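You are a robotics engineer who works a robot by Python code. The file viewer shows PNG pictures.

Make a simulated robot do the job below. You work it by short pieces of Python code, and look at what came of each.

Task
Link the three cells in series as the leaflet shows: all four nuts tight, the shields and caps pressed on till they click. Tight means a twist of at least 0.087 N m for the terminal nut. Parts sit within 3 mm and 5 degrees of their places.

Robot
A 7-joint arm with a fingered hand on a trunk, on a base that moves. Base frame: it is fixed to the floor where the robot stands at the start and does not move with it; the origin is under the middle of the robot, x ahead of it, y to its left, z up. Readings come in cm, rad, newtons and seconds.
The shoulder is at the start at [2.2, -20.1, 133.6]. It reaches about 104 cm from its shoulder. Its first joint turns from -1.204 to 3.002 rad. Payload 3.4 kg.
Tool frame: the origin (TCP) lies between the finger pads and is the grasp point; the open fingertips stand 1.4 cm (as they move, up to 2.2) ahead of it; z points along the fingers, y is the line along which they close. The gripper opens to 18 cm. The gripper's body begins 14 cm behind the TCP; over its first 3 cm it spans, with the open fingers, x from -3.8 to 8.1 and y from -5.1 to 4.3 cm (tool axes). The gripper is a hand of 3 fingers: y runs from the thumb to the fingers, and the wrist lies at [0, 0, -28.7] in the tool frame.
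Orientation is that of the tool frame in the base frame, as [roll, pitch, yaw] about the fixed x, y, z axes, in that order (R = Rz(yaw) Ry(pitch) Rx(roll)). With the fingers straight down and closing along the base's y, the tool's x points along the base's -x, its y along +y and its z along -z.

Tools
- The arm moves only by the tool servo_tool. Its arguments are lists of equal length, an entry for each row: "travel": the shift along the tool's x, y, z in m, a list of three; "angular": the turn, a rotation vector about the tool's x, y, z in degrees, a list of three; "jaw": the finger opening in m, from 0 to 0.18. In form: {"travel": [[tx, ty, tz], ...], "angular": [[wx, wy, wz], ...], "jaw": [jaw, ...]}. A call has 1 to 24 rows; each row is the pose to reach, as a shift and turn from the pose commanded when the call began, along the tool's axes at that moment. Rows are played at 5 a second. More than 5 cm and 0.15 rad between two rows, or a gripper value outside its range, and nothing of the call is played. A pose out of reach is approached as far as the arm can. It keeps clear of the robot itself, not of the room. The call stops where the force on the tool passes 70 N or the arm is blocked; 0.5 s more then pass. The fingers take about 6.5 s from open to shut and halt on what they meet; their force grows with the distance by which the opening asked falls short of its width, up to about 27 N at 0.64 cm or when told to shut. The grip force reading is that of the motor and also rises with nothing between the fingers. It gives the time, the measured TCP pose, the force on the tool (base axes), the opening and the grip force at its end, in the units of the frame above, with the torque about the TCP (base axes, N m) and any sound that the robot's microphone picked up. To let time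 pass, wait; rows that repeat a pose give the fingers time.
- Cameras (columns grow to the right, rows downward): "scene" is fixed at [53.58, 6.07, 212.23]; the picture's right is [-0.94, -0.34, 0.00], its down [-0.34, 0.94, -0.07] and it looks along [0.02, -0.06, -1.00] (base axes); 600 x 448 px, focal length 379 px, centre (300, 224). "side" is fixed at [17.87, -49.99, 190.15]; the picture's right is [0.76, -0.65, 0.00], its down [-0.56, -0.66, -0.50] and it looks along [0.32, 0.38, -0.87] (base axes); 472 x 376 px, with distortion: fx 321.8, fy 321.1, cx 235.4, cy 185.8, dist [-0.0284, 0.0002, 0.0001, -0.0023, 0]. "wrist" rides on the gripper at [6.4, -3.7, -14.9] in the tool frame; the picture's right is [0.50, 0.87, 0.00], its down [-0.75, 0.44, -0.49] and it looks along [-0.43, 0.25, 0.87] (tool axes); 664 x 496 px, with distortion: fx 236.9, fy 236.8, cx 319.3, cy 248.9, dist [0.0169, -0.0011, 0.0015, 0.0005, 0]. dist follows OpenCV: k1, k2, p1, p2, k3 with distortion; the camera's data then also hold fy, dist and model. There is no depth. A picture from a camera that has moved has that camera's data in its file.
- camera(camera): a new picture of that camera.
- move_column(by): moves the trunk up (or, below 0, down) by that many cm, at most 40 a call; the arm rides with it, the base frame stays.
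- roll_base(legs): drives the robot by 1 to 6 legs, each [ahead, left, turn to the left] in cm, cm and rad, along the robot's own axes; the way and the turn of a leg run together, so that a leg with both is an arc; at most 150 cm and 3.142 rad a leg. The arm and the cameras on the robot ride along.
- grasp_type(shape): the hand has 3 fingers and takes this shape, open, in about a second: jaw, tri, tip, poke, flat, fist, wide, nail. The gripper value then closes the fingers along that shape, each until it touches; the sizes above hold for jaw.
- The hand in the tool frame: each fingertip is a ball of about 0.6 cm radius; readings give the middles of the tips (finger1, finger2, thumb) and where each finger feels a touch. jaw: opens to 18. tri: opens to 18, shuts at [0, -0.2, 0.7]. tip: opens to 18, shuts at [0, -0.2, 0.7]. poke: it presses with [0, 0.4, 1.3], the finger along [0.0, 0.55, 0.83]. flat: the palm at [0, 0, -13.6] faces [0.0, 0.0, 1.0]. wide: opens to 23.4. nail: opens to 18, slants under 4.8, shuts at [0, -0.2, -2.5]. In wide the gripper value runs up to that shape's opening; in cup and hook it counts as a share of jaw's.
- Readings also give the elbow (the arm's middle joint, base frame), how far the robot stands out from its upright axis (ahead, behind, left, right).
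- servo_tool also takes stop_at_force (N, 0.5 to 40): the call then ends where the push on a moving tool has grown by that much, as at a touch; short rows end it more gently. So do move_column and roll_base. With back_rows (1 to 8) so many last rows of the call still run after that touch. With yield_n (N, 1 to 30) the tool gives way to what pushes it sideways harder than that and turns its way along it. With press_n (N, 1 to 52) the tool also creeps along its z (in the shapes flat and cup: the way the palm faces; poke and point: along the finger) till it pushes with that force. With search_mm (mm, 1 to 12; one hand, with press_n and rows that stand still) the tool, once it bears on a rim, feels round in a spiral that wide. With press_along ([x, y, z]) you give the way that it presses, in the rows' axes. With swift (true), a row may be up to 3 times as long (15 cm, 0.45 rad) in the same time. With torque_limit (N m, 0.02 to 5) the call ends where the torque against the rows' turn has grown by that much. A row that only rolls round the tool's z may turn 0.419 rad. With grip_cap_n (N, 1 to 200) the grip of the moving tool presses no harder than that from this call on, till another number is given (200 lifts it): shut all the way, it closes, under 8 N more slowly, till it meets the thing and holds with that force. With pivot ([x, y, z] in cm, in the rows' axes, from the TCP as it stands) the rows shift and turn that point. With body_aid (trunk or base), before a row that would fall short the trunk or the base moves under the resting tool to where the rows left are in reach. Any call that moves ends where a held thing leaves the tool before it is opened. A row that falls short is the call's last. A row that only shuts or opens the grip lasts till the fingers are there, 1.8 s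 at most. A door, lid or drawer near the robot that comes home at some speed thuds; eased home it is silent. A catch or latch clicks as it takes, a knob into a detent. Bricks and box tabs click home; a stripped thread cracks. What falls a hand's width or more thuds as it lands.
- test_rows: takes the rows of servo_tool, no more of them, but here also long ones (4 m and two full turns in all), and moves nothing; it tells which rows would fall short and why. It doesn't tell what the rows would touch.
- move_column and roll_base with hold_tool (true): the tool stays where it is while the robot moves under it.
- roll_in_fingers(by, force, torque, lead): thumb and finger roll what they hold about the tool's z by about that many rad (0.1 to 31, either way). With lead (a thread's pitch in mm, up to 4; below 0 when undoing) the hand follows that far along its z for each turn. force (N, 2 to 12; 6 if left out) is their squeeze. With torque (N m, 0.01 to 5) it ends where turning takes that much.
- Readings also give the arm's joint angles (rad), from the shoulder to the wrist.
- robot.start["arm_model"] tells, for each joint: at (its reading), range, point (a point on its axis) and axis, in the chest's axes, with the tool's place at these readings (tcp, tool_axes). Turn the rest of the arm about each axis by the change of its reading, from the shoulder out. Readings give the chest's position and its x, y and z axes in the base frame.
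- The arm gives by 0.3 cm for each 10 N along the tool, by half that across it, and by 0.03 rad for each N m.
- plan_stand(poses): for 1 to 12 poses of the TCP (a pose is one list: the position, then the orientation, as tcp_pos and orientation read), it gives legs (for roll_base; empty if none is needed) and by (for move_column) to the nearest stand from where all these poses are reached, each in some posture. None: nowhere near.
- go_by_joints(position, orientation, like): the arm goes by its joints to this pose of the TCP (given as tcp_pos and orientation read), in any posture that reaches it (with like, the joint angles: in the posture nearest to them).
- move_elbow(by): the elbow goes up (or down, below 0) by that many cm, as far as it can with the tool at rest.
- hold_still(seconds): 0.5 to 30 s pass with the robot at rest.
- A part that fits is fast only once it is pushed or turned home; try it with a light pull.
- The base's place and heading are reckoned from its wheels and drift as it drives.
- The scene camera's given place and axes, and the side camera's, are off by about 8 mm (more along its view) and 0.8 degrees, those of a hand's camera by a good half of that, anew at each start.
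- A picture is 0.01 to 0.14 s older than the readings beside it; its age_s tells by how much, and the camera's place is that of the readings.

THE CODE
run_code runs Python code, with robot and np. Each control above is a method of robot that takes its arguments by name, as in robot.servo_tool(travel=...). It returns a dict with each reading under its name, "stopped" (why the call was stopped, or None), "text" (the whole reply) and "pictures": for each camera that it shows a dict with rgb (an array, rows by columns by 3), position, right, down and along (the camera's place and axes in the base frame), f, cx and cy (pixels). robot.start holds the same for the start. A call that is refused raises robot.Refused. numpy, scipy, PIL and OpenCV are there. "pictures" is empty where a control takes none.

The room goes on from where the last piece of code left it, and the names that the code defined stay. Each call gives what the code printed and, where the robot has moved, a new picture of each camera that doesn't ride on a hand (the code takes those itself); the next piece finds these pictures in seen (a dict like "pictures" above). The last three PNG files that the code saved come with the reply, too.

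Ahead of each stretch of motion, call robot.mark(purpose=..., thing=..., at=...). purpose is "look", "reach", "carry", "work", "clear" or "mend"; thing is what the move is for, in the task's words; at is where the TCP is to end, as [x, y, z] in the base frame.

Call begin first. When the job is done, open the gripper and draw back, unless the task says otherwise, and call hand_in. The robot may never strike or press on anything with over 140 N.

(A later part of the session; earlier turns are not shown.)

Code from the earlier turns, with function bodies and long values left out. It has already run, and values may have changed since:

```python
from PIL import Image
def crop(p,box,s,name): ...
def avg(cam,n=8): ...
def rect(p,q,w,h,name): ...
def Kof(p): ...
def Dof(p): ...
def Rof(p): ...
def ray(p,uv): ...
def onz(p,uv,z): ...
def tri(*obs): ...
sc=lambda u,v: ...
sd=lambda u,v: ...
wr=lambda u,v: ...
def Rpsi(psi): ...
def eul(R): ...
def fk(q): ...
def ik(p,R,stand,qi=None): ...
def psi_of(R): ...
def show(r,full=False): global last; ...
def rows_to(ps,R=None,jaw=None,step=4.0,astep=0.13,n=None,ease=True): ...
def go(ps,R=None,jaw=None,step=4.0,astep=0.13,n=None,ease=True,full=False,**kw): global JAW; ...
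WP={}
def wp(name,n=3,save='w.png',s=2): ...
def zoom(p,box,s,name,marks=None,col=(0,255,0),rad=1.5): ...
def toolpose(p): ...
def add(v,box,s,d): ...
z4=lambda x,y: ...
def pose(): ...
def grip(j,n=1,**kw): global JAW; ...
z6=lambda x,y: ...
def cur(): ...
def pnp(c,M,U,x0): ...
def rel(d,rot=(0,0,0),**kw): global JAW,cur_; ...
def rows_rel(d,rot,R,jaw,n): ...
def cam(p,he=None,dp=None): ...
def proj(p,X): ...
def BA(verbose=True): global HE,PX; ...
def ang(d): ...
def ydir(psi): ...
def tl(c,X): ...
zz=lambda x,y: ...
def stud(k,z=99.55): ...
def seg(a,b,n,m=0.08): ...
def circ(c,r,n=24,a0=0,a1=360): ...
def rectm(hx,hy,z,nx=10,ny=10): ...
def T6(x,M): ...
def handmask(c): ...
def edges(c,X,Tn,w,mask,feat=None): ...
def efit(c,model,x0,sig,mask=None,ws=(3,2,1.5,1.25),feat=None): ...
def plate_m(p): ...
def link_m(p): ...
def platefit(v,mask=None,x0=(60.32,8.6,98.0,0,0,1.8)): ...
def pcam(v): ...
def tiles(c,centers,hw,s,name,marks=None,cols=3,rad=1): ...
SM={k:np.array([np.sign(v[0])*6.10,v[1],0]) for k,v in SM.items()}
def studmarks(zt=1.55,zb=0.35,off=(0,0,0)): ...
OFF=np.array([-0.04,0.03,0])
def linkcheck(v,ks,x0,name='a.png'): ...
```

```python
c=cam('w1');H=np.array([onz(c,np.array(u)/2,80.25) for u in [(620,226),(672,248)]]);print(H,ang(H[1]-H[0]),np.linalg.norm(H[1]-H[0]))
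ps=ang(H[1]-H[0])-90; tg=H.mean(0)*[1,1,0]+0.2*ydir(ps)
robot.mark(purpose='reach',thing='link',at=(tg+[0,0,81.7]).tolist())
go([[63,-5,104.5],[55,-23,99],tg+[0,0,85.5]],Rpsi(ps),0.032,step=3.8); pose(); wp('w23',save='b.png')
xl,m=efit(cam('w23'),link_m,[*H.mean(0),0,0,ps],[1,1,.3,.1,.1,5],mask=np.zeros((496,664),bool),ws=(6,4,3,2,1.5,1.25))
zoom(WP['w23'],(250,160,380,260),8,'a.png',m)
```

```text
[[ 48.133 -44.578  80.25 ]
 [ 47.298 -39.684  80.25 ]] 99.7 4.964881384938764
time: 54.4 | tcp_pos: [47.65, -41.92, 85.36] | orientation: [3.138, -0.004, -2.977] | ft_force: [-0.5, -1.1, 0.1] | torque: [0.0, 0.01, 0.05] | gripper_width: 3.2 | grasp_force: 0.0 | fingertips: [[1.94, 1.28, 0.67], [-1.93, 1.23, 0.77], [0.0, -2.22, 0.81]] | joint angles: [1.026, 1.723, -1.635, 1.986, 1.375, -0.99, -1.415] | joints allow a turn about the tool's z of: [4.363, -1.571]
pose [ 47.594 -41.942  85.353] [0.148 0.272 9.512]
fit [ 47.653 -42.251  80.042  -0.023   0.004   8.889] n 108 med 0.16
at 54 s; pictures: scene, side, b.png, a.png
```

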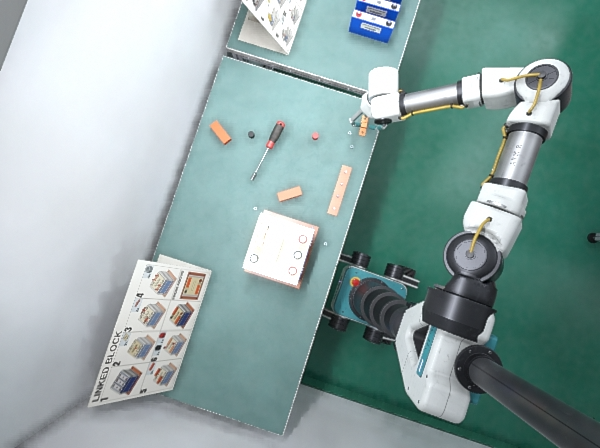

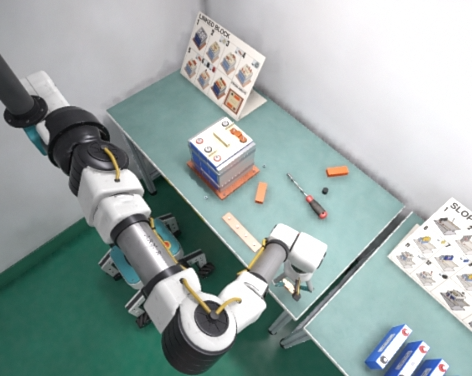

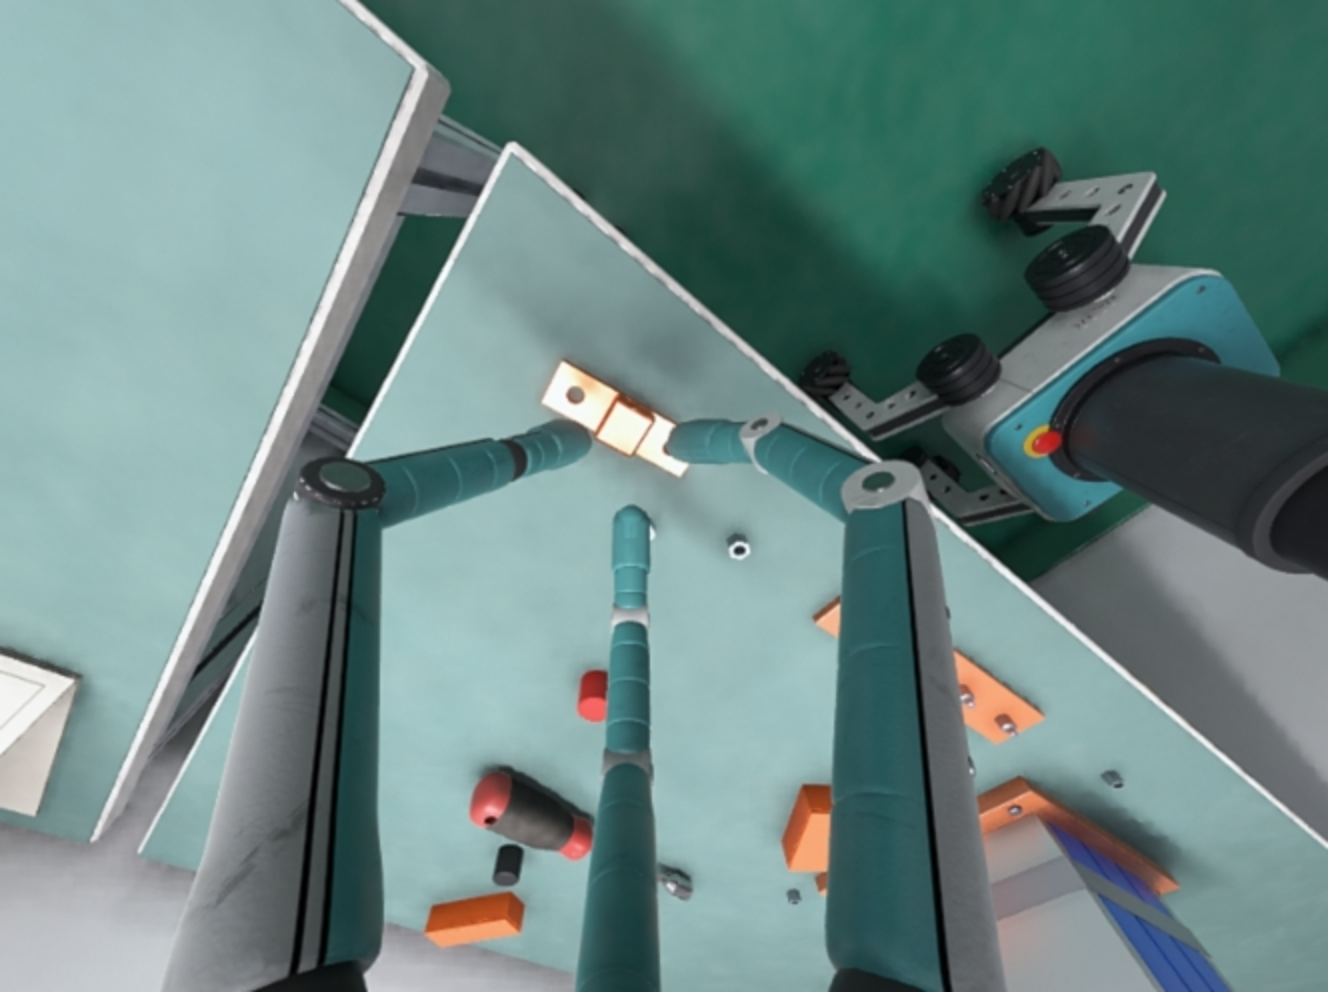

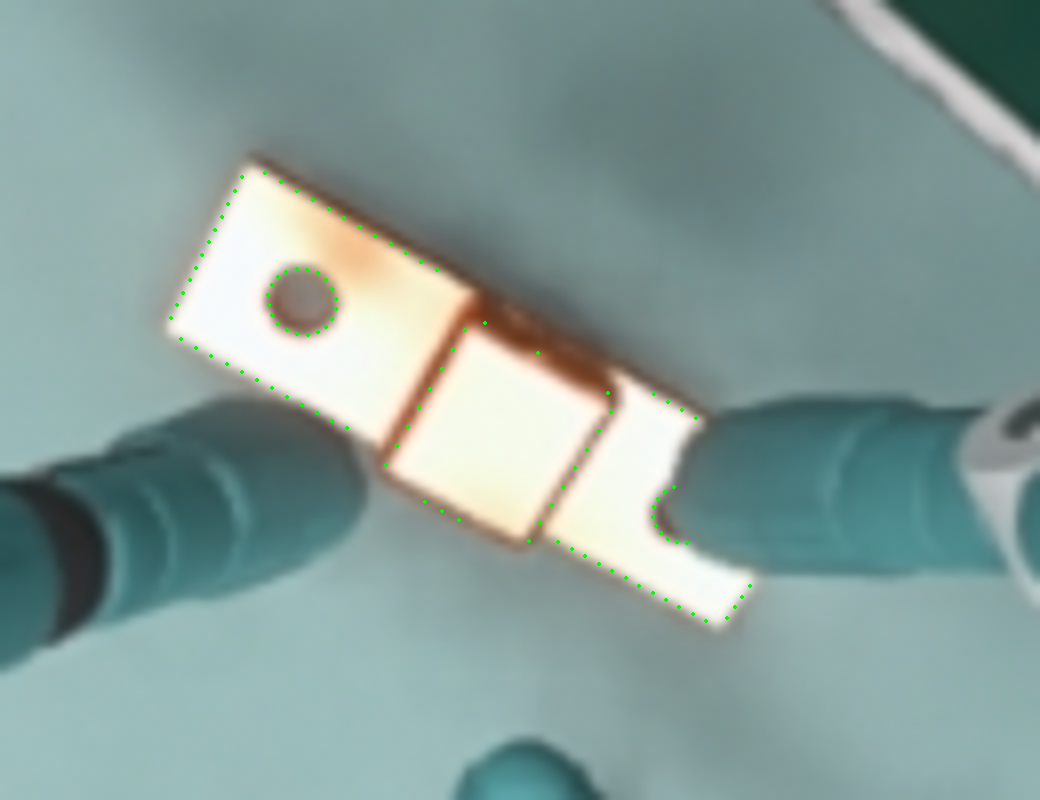

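```python
tg=np.array([47.62,-42.28,0])+0.3*ydir(8.9)
r=go(tg+[0,0,82.6],Rpsi(8.9),n=3,ease=False)
r=go(tg+[0,0,81.2],Rpsi(8.9),n=6,ease=False,stop_at_force=2); pose(); wp('w24',save=None)
c=cam('w24');xl,m=efit(c,link_m,[47.62,-42.28,80.15,0,0,8.9],[1,1,.1,.1,.1,5],mask=np.zeros((496,664),bool));d=tl(c,xl[:3]);print(d)
zoom(c,(250,180,380,280),8,'a.png',m)
if abs(d[0])<0.15 and -0.6<d[1]<0 and d[2]<1.8:
    grip(0.0,1,grip_cap_n=9)
    tg=(stud('NM',0)+stud('NL',0))/2-0.25*ydir(2)
    robot.mark(purpose='carry',thing='link',at=(tg+[0,0,100.2]).tolist())
    r=rel([[0,0,0.4],[0,0,1.2],[0,0,2.4],[0,0,4]]); wp('w25',save=None); zoom(WP['w25'],(250,180,380,280),8,'b.png')
```

```text
time: 55.5 | tcp_pos: [47.63, -41.94, 82.68] | orientation: [-3.139, 0.002, -2.985] | ft_force: [0.1, -0.1, -0.5] | torque: [0.01, 0.03, 0.0] | gripper_width: 3.2 | grasp_force: 0.0 | fingertips: [[1.94, 1.28, 0.67], [-1.93, 1.23, 0.77], [0.0, -2.22, 0.81]] | joint angles: [0.99, 1.686, -1.669, 1.953, 1.337, -0.92, -1.382] | joints allow a turn about the tool's z of: [4.363, -1.571]
time: 57.2 | tcp_pos: [47.63, -42.06, 81.76] | orientation: [-3.139, 0.002, -2.983] | ft_force: [-0.5, 1.0, -0.2] | torque: [0.01, -0.01, 0.03] | gripper_width: 3.2 | grasp_force: 0.1 | fingertips: [[1.94, 1.28, 0.67], [-1.93, 1.23, 0.77], [0.01, -2.33, 0.73]] | joint angles: [0.976, 1.672, -1.677, 1.937, 1.328, -0.895, -1.379] | joints allow a turn about the tool's z of: [4.363, -1.571] | stopped in row 6: the force on the tool changed by as much as was asked; the commanded pose now lies on the row's line, as far along as the tool got
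pose [ 47.603 -42.023  81.752] [-0.156 -0.148  9.1  ]
fit [ 47.708 -42.262  80.068  -0.065  -0.012   8.986] n 108 med 0.15
[-0.061 -0.248  1.685]
time: 59.5 | tcp_pos: [47.65, -42.0, 81.82] | orientation: [-3.139, 0.002, -2.985] | ft_force: [-0.6, -0.1, -1.2] | mean force: [0.17, -0.06, 0.39] | torque: [-0.03, 0.0, 0.03] | gripper_width: 2.03 | grasp_force: 9.1 | fingertips: [[1.6, 0.87, 0.7], [-1.37, 0.8, 0.73], [-0.03, -1.33, 0.57]] | touch: [[1.16, 0.84, 0.69], [-1.08, 0.74, 0.69], [0.03, -1.02, 0.75]] | joint angles: [0.976, 1.672, -1.676, 1.937, 1.33, -0.897, -1.379] | joints allow a turn about the tool's z of: [4.363, -1.571]
time: 60.9 | tcp_pos: [47.48, -42.11, 85.7] | orientation: [3.136, 0.001, -2.984] | ft_force: [-0.2, 0.4, -1.1] | torque: [0.01, 0.05, 0.02] | gripper_width: 2.11 | grasp_force: 9.2 | fingertips: [[1.6, 0.9, 0.73], [-1.37, 0.8, 0.73], [-0.03, -1.33, 0.57]] | touch: [[1.21, 0.94, 0.68], [-1.02, 0.81, 0.73], [-0.06, -0.87, 0.68]] | joint angles: [1.002, 1.733, -1.607, 1.991, 1.388, -0.984, -1.415] | joints allow a turn about the tool's z of: [4.363, -1.571]
at 61 s; pictures: scene, side, a.png, b.png
```

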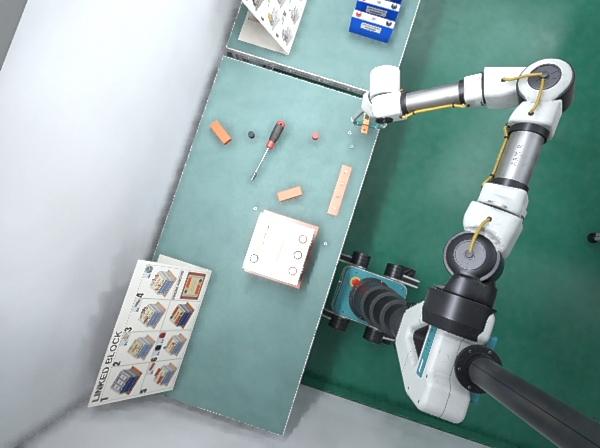

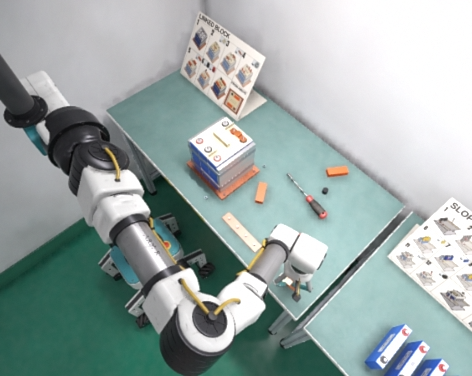

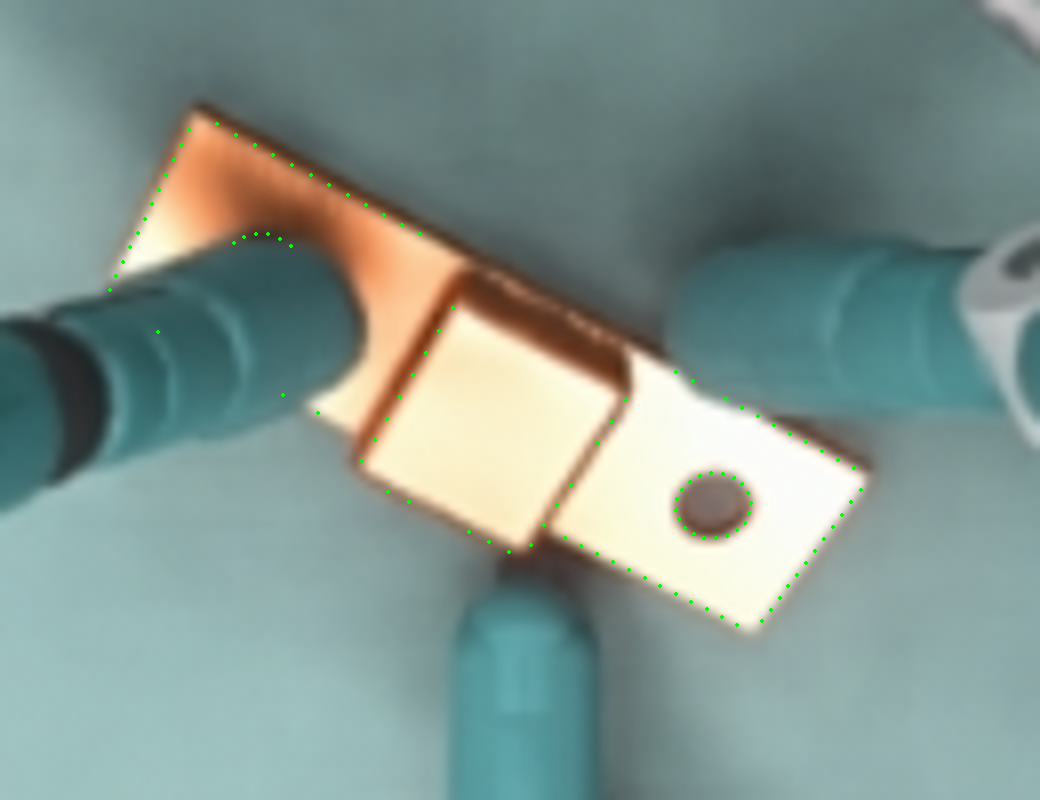

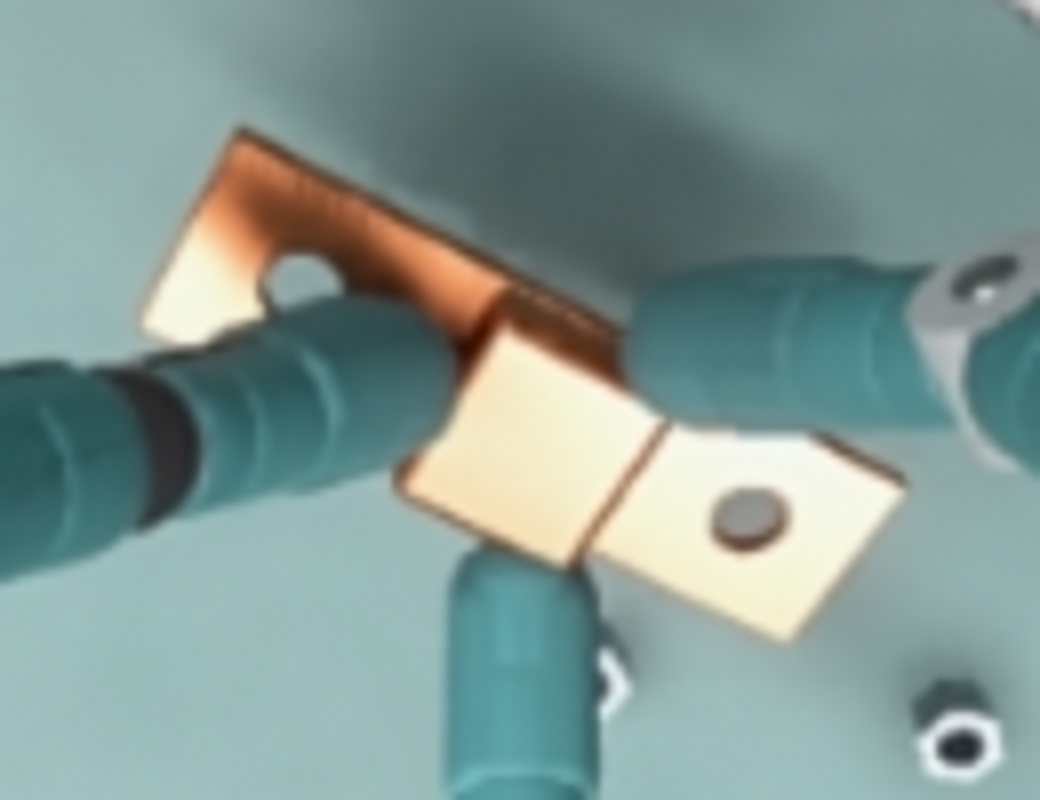

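```python
c=cam('w25');xl,m=efit(c,link_m,[*(c['T']+c['RT']@[0.1,0.15,1.45]),0,0,8],[1,1,.2,3,3,5],mask=np.zeros((496,664),bool));d=tl(c,xl[:3]);print(d,xl[5]-psi_of(c['RT']))
BC=np.array([60.31,8.65,0]);BY=1.75
ps=BY-(xl[5]-psi_of(c['RT']));tg=(stud('NM',0)+stud('NL',0))/2-Rpsi(ps)@[d[0],d[1],0]
path=[[50,-37,94],[55,-23,102],[58,-5,105],[56.5,6,104.5],tg+[0,0,102.0]]
t=robot.test_rows(**rows_to(path,Rpsi(ps),step=3.2));print(t['text'])
if t['text'].startswith('every'):
    go(path,Rpsi(ps),step=3.2); pose(); wp('w26',save='b.png'); linkcheck('w26',('NM','NL'),[0,0,2.55,0,0,0])
```

```text
fit [ 47.431 -41.987  84.143  -1.884   2.545   8.451] n 113 med 0.24
[0.009 0.138 1.559] -0.6113450455390588
every row is in reach
fingertips at the last pose, as now bent (base frame): [[52.7, 11.7, 101.3], [55.7, 11.7, 101.3], [54.4, 9.6, 101.4]]
time: 66.6 | tcp_pos: [54.49, 10.84, 102.08] | orientation: [-3.14, -0.003, -3.103] | ft_force: [0.0, 0.8, 0.6] | torque: [0.05, 0.01, -0.04] | gripper_width: 2.04 | grasp_force: 8.6 | fingertips: [[1.48, 0.85, 0.7], [-1.37, 0.8, 0.73], [-0.03, -1.33, 0.57]] | touch: [[1.23, 0.79, 0.7], [-0.99, 0.83, 0.7], [-0.01, -0.91, 0.76]] | joint angles: [1.293, 0.691, -1.375, 2.449, 1.438, -1.752, 0.115] | joints allow a turn about the tool's z of: [2.793, -3.142]
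pose [ 54.394  10.896 102.024] [-0.16   0.139  2.203]
fit [60.365  8.652 98.062  0.017 -0.064  1.672] n 101 med 0.17
fit [-6.037  2.508  2.653 -1.916 -1.596 -1.352] n 99 med 0.15
link - target [ 0.103 -0.022  2.653] [-1.916 -1.596 -1.352] in tool [0.132 0.095 1.316]
at 67 s; pictures: scene, side, b.png, a.png
```

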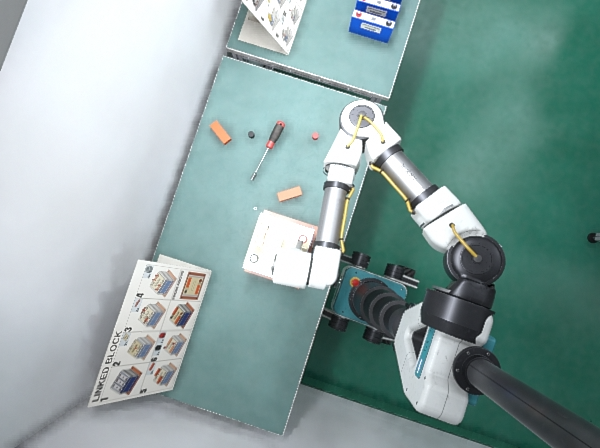

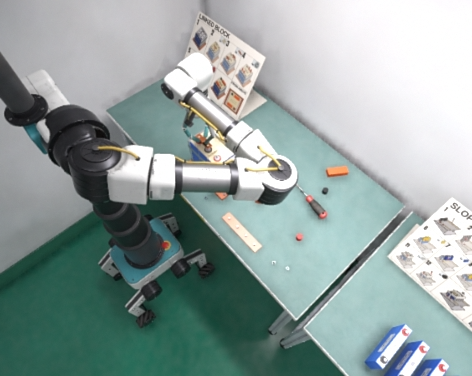

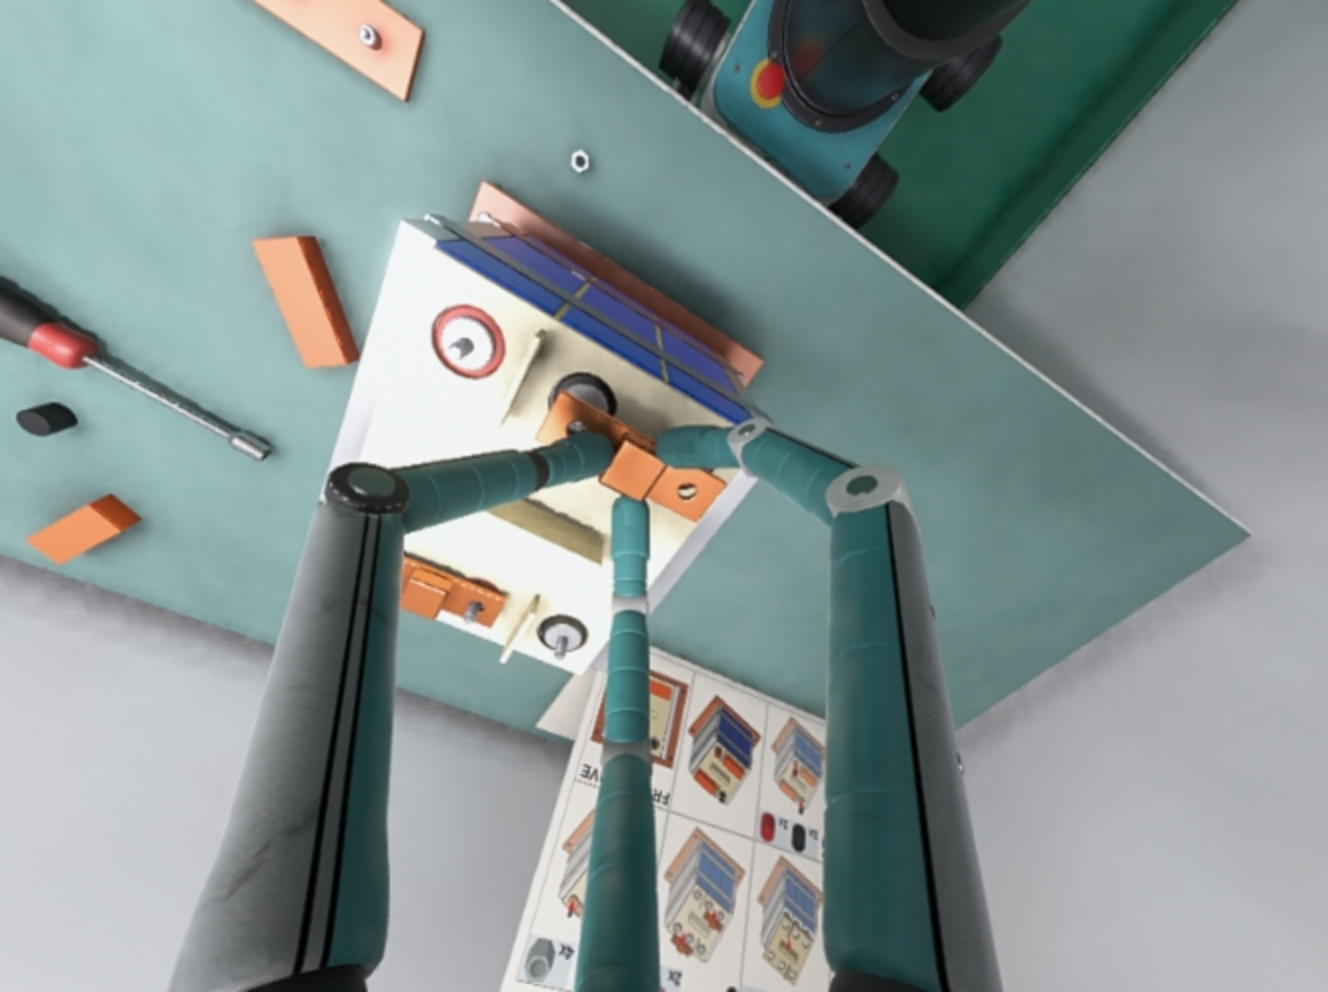

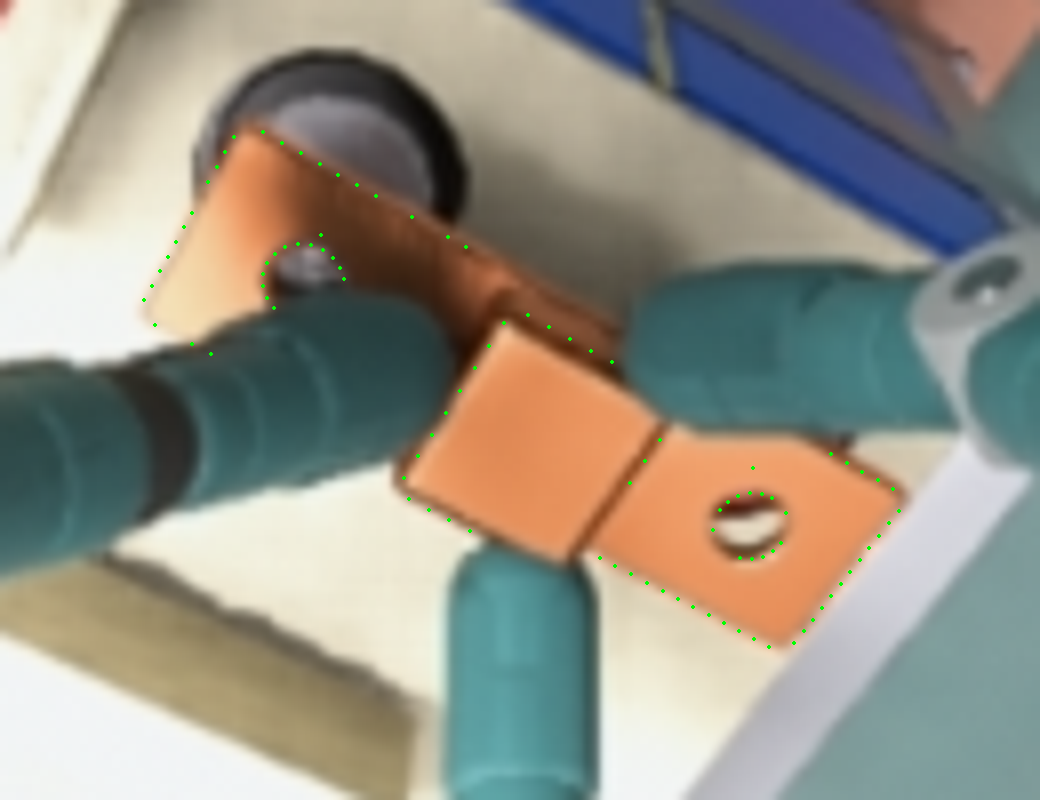

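```python
c=pcam('w26')
ims=[]
for x in ([5.923,-2.408,0.954,0,0,-0.4],[6.04,-2.35,0.62,0,0,-0.4]):
    ims.append(zoom(c,(195,268,305,340),10,None,np.vstack([proj(c,T6(np.array(x),link_m([])[:,:3])),proj(c,[SM[k]+OFF+[0,0,1.55] for k in SM])])))
o=Image.new('RGB',(1100,1440));o.paste(ims[0],(0,0));o.paste(ims[1],(0,720));o.save('a.png')
```

```text
at 67 s; pictures: a.png
```

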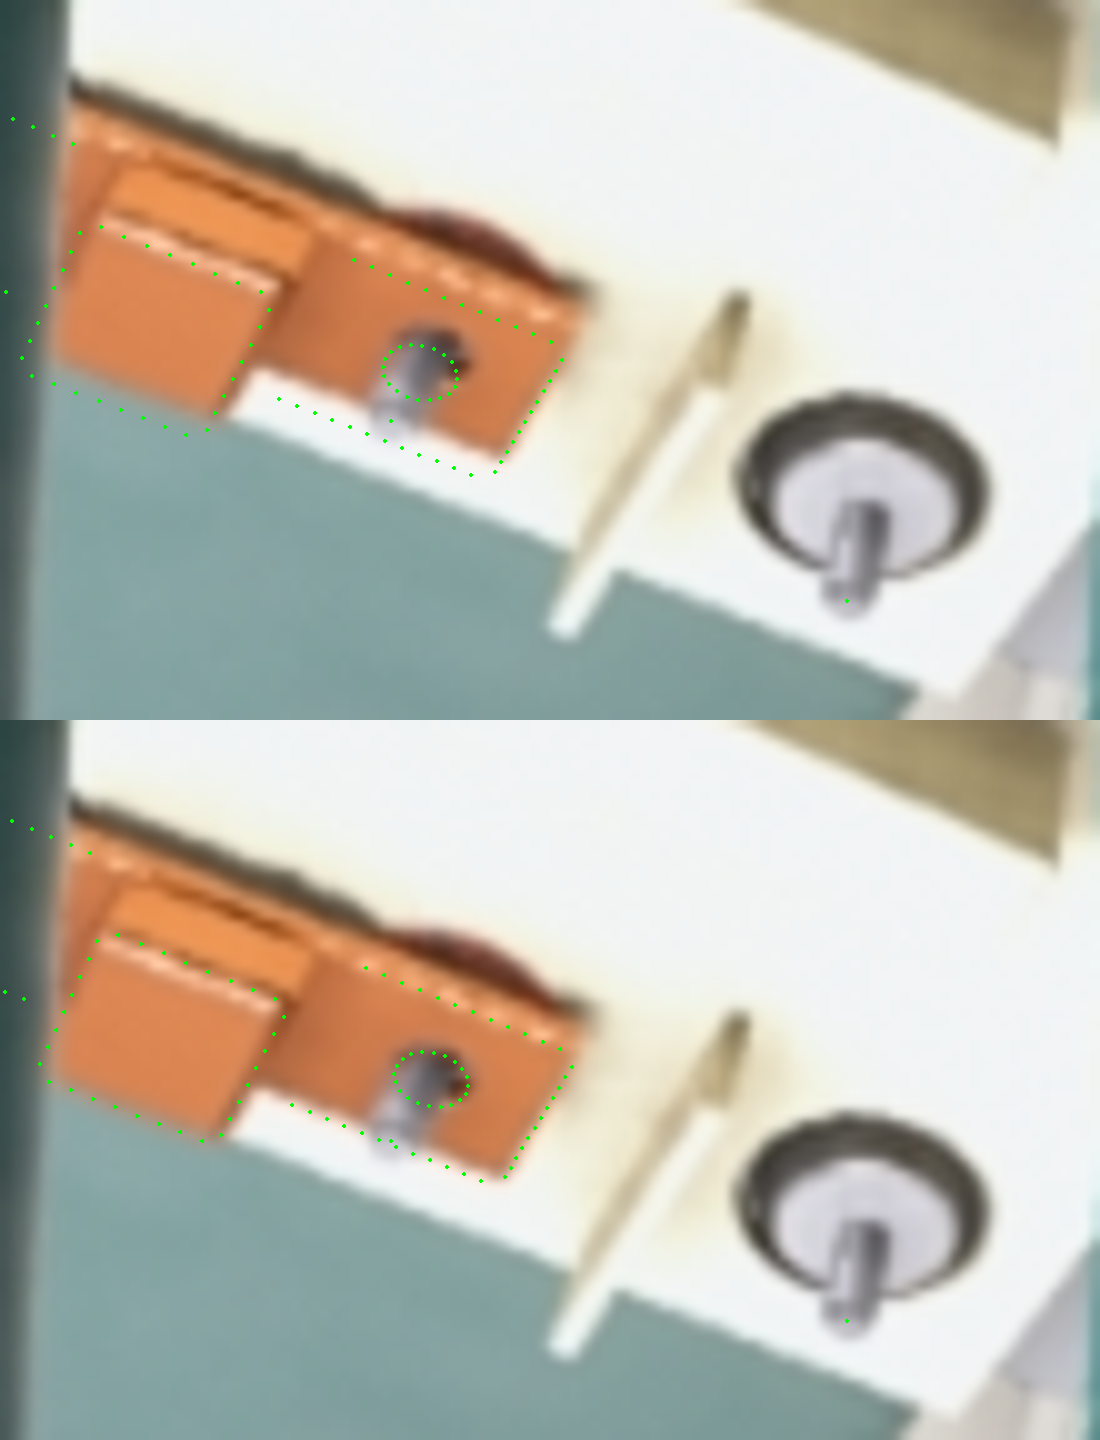

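```python
r=rel([[-0.21,-0.05,-z] for z in (0.05,0.2,0.35,0.5,0.7,0.95,1.2,1.45,1.65,1.85,2.0)],rot=(0,0,1.2),stop_at_force=3); pose(); wp('w27',save=None)
linkcheck('w27',('NM','NL'),[0,0,WP['w27']['tcp'][2]-1.3-98.05,0,0,0])
```

```text
time: 69.4 | tcp_pos: [54.27, 10.94, 100.31] | orientation: [-3.137, -0.002, -3.086] | ft_force: [1.4, 1.4, 0.2] | torque: [-0.02, 0.02, 0.01] | gripper_width: 1.98 | grasp_force: 9.3 | fingertips: [[1.47, 1.0, 0.67], [-1.37, 0.8, 0.73], [-0.03, -1.33, 0.57]] | touch: [[1.24, 0.89, 0.67], [-0.97, 0.82, 0.68], [0.15, -1.48, 0.61]] | joint angles: [1.262, 0.693, -1.405, 2.445, 1.386, -1.737, 0.091] | joints allow a turn about the tool's z of: [2.967, -2.967] | stopped in row 11: the force on the tool changed by as much as was asked; the commanded pose now lies on the row's line, as far along as the tool got
pose [ 54.215  10.882 100.317] [-0.226  0.048  3.199]
fit [60.31   8.603 98.083  0.079  0.16   1.589] n 100 med 0.14
fit [-6.163  2.558  0.865 -1.979 -1.333 -0.291] n 95 med 0.2
link - target [-0.023  0.028  0.865] [-1.979 -1.333 -0.291] in tool [0.127 0.119 1.348]
at 69 s; pictures: scene, side, a.png
```

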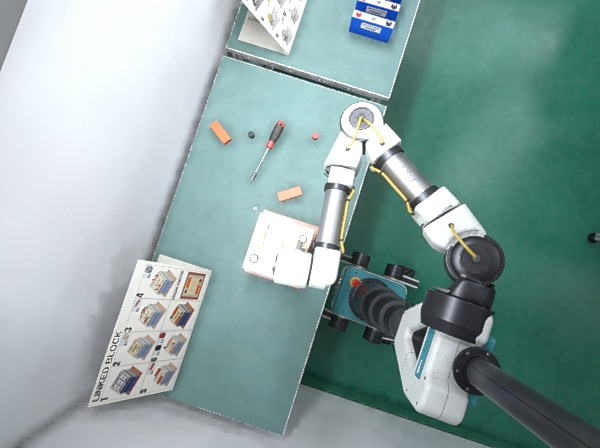

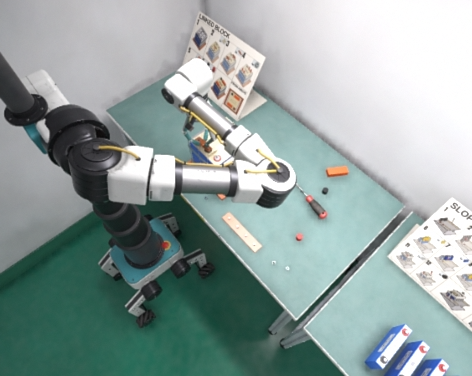

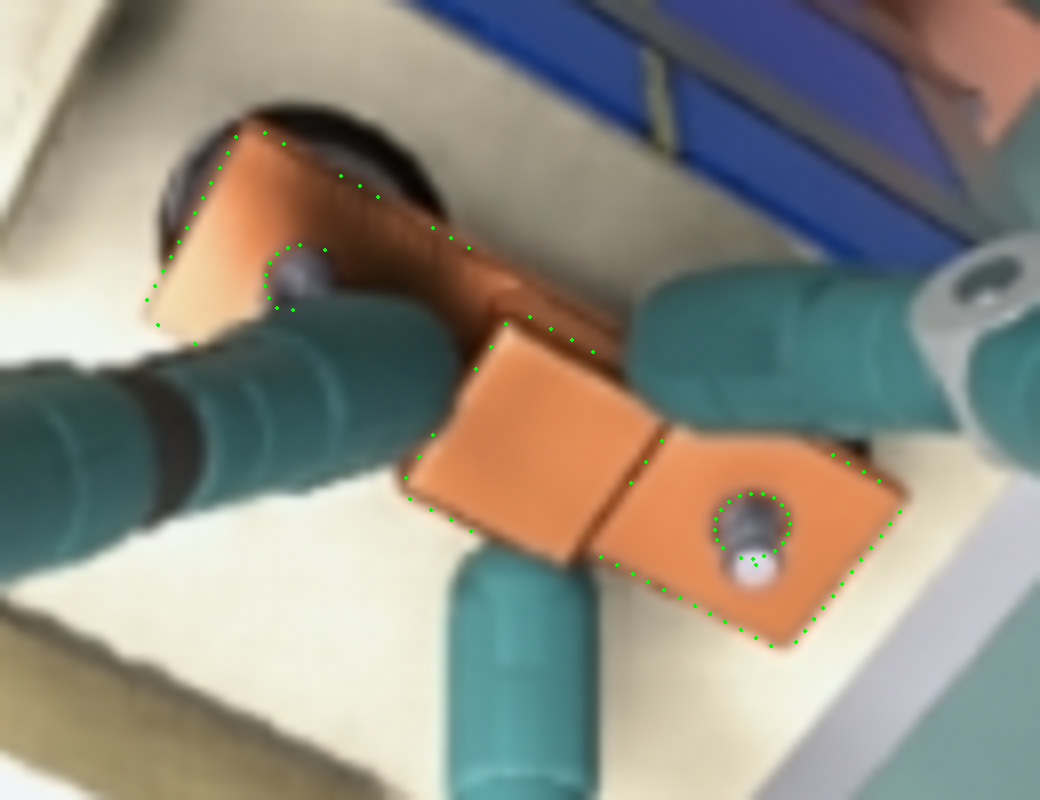

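```python
robot.mark(purpose='clear',thing='link',at=[55,10,104.5])
r=rel([[0,0,0],[0,0.05,0.02],[0,0.15,0.3],[0,0.2,1],[0,0.2,2.2],[1,-1,4.2]],jaw=0.03); wp('w28',save=None); zoom(WP['w28'],(190,130,390,340),5,'a.png')
robot.mark(purpose='reach',thing='terminal nut',at=[49.2,-33.5,79])
show(robot.grasp_type(shape='nail'),True)
r=go([[57.5,-3,105],[55,-18,101],[50.5,-30,93],[49.2,-33.47,86]],Rpsi(0),0.022,step=2.6); pose(); wp('w29',save='b.png')
```

```text
time: 72.1 | tcp_pos: [55.18, 9.72, 104.5] | orientation: [-3.138, -0.002, -3.086] | ft_force: [-0.9, 0.5, 0.3] | torque: [-0.01, 0.01, 0.0] | gripper_width: 3.03 | grasp_force: 0.1 | fingertips: [[1.8, 1.1, 0.73], [-1.8, 1.12, 0.83], [0.04, -2.13, 0.6]] | joint angles: [1.332, 0.716, -1.325, 2.44, 1.513, -1.77, 0.07] | joints allow a turn about the tool's z of: [2.967, -2.967]
time: 73.0
tcp_pos: [55.18, 9.74, 104.49]
orientation: [-3.138, -0.002, -3.086]
ft_force: [0.9, -0.1, 0.1]
torque: [-0.02, 0.02, 0.04]
gripper_width: 17.87
grasp_force: 0.0
shape: nail
fingertips: [[8.22, 4.87, 0.82], [-8.33, 4.81, 0.87], [-0.03, -9.59, 0.73]]
joint angles: [1.332, 0.716, -1.326, 2.44, 1.511, -1.77, 0.072]
elbow: [49.63, -25.32, 126.73]
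trunk travel left (down, up): [-44.0, 10.2]
robot x, y, heading: [17.09, 17.56, -0.002]
stands out: [47.1, 28.9, 27.1, 50.9]
chest position: [17.62, 16.91, 133.42]
chest axes: [[1.0, 0.0004, -0.0085], [-0.0003, 1.0, 0.0037], [0.0085, -0.0037, 1.0]]
time: 78.1 | tcp_pos: [49.53, -33.32, 86.06] | orientation: [3.135, -0.001, -3.135] | ft_force: [0.2, -0.2, 0.3] | torque: [0.01, -0.01, 0.0] | gripper_width: 2.23 | grasp_force: 0.0 | fingertips: [[1.43, 0.91, -2.53], [-1.48, 0.89, -2.5], [0.0, -1.66, -2.51]] | joint angles: [0.862, 1.672, -1.47, 2.162, 1.257, -1.033, -0.993] | joints allow a turn about the tool's z of: [4.014, -1.92]
pose [ 49.465 -33.335  86.024] [ 0.34  -0.032  0.421]
at 78 s; pictures: scene, side, a.png, b.png
```

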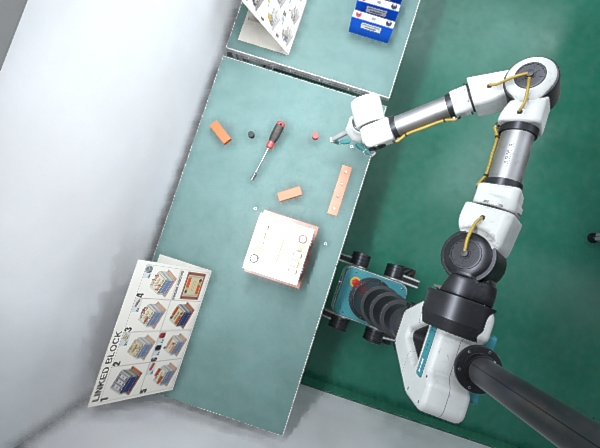

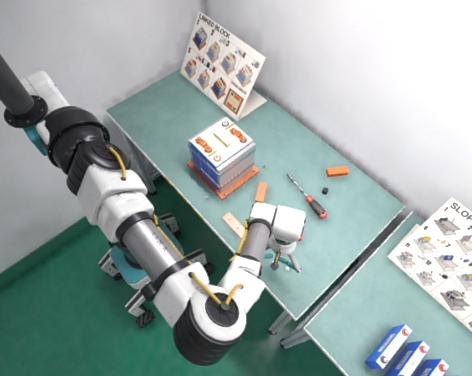

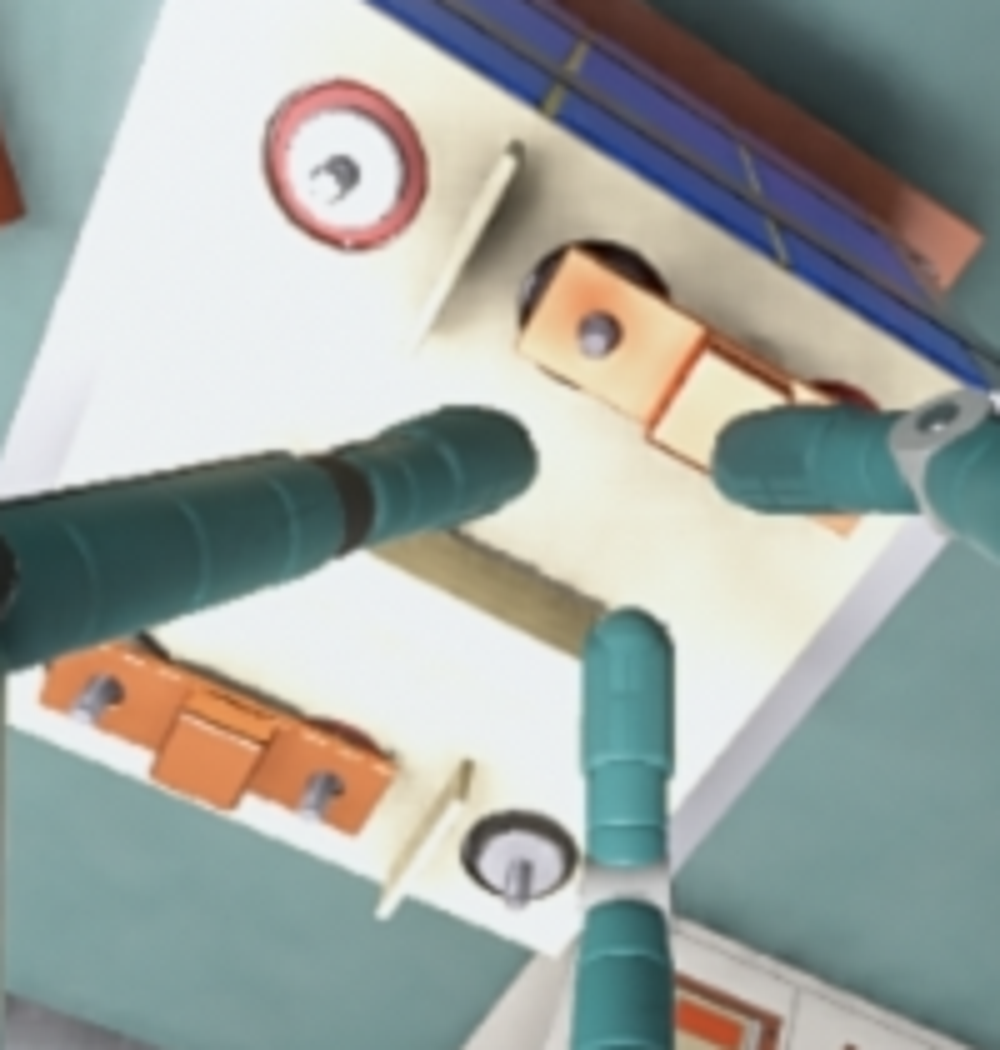

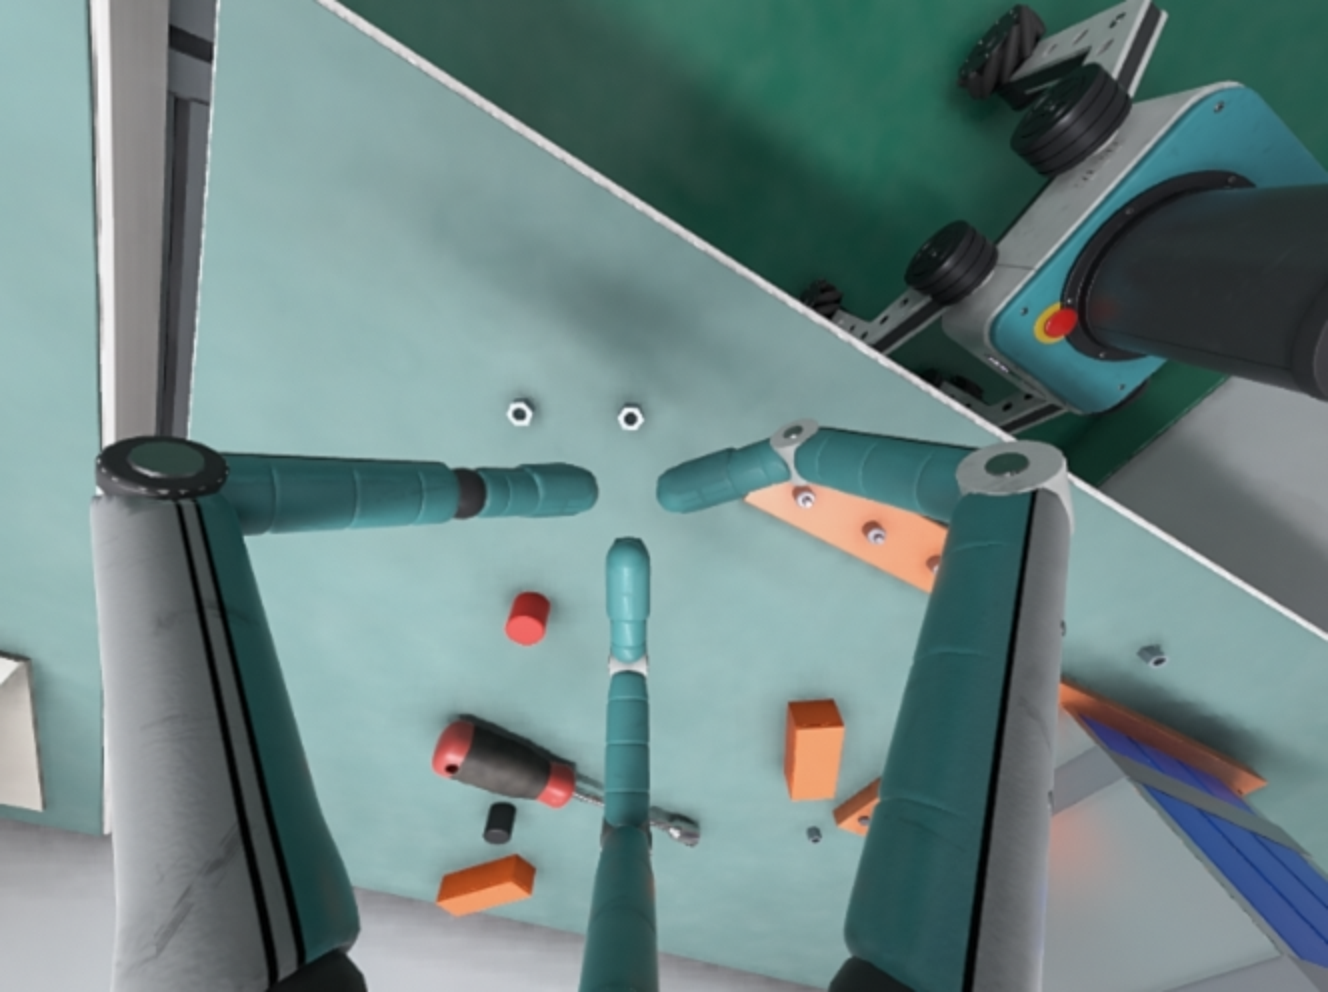

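```python
def hexm(af,z,n=5):
    R=af/np.sqrt(3);V=[(R*np.cos(a),R*np.sin(a),z) for a in np.radians(np.arange(0,361,60))]
    return np.vstack([seg(V[i],V[i+1],n,0.2) for i in range(6)])
def nut_m(p):
    af,r=p if len(p) else NTP
    return np.vstack([hexm(af,0),circ((0,0,0),r,18)])
NOM=np.zeros((496,664),bool)
c=cam('w29')
for v,u in (('w29',[(163,478),(468,493),(573,489)]),('w18',[(374,497),(545,472),(600,455)])):
    cc=cam(v)
    for uu in u:
        o,d=ray(cc,np.array(uu)/2);o=tl(cc,o);d=d@cc['RT'];print(v,o-d*o[0]/d[0])
ms=[]
for k,u in (('B',(631,418)),('A',(519.5,414))):
    X=onz(c,np.array(u)/2,80.7)
    for a in (0,20,40):
        x,m=efit(c,nut_m,[*X,0,0,a,1.0,0.3],[1,1,.001,.01,.01,60,.2,.1],mask=NOM,ws=(1.5,1.25,1.25,1,1))
    ms.append(m)
print(tri((c,(631/2,418/2)),(cam('w25'),(250+960/8,180+746/8)),(cam('w23'),(739/2,550/2))))
tiles(c,[(315.5,209),(260,207),(577,328)],14,14,'a.png',np.vstack(ms))
c2=cam('w25');X=tri((c,(631/2,418/2)),(c2,(250+960/8,180+746/8)))[0]
tiles(c2,[(370,272)],14,20,'b.png',proj(c2,np.vstack([X+hexm(1.0,0,3)[:,:3],X+hexm(1.0,-0.8,3)[:,:3]])))
```

```text
w29 [ 0.    -8.592 -8.047]
w29 [ 0.    -4.446 -4.886]
w29 [ 0.    -1.926 -2.405]
w18 [-0.    -5.985 -6.416]
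w18 [ 0.    -2.89  -2.213]
w18 [ 0.    -1.255  0.775]
fit [ 49.22  -33.49   80.7     0.     -0.     -4.518   1.046   0.293] n 48 med 0.07
fit [ 49.22  -33.49   80.7     0.     -0.     -4.517   1.045   0.293] n 48 med 0.08
fit [ 49.22  -33.49   80.7    -0.     -0.     55.452   1.046   0.293] n 48 med 0.07
fit [ 51.542 -37.906  80.7     0.     -0.      4.229   1.055   0.29 ] n 48 med 0.09
fit [ 51.542 -37.906  80.7     0.     -0.      4.546   1.055   0.29 ] n 48 med 0.1
fit [ 51.542 -37.905  80.7    -0.     -0.     63.524   1.055   0.29 ] n 48 med 0.1
(array([ 49.205, -33.455,  80.451]), [0.04, 0.06, 0.02])
at 78 s; pictures: a.png, b.png
```

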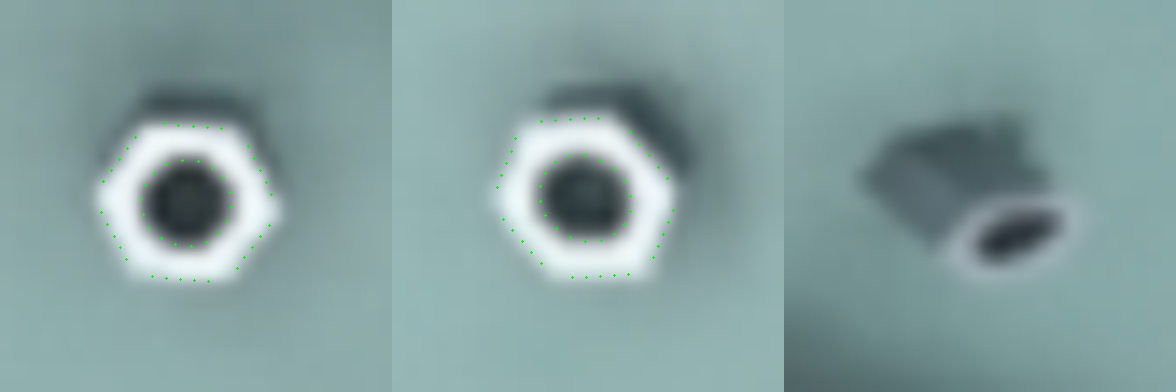

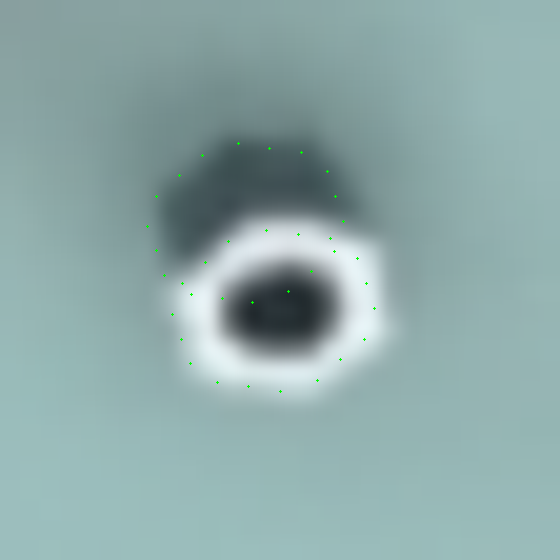

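```python
NTP=np.array([1.04,0.295])
tg=np.array([49.22,-33.49,0])
go([tg+[0,0,83],tg+[0,0,79.4]],Rpsi(-4.5),0.022,n=5); pose(); wp('w30',save=None)
def nutfit(v,X,a,name='a.png',sig=(1,1,.001,.01,.01,10),ws=(2.5,1.5,1.25,1,1),c=None):
    c=cam(v) if c is None else c
    x,m=efit(c,nut_m,[*X,0,0,a],sig,mask=NOM,ws=ws);print('in tool',tl(c,x[:3]),'turn',round(x[5]-psi_of(c['RT']),1))
    u=proj(c,x[:3])[0];zoom(c,(u[0]-40,u[1]-32,u[0]+40,u[1]+40),10,name,np.vstack([m,proj(c,c['T']+c['tips']@c['RT'].T)]),rad=1);return x
x=nutfit('w30',[49.22,-33.49,80.75],-4.5)
```

```text
time: 79.6 | tcp_pos: [49.23, -33.6, 79.33] | orientation: [-3.136, -0.003, 3.06] | ft_force: [0.1, 0.3, 0.4] | torque: [-0.01, -0.02, 0.0] | gripper_width: 2.23 | grasp_force: 0.2 | fingertips: [[1.43, 0.91, -2.53], [-1.48, 0.89, -2.5], [0.0, -1.66, -2.51]] | joint angles: [0.775, 1.571, -1.534, 2.053, 1.143, -0.916, -0.855] | joints allow a turn about the tool's z of: [3.84, -2.094]
pose [ 49.232 -33.584  79.319] [-0.305  0.125 -4.672]
fit [ 49.085 -33.565  80.75   -0.      0.     -5.061] n 48 med 0.12
in tool [ 0.151 -0.001 -1.431] turn -0.4
at 80 s; pictures: scene, side, a.png
```

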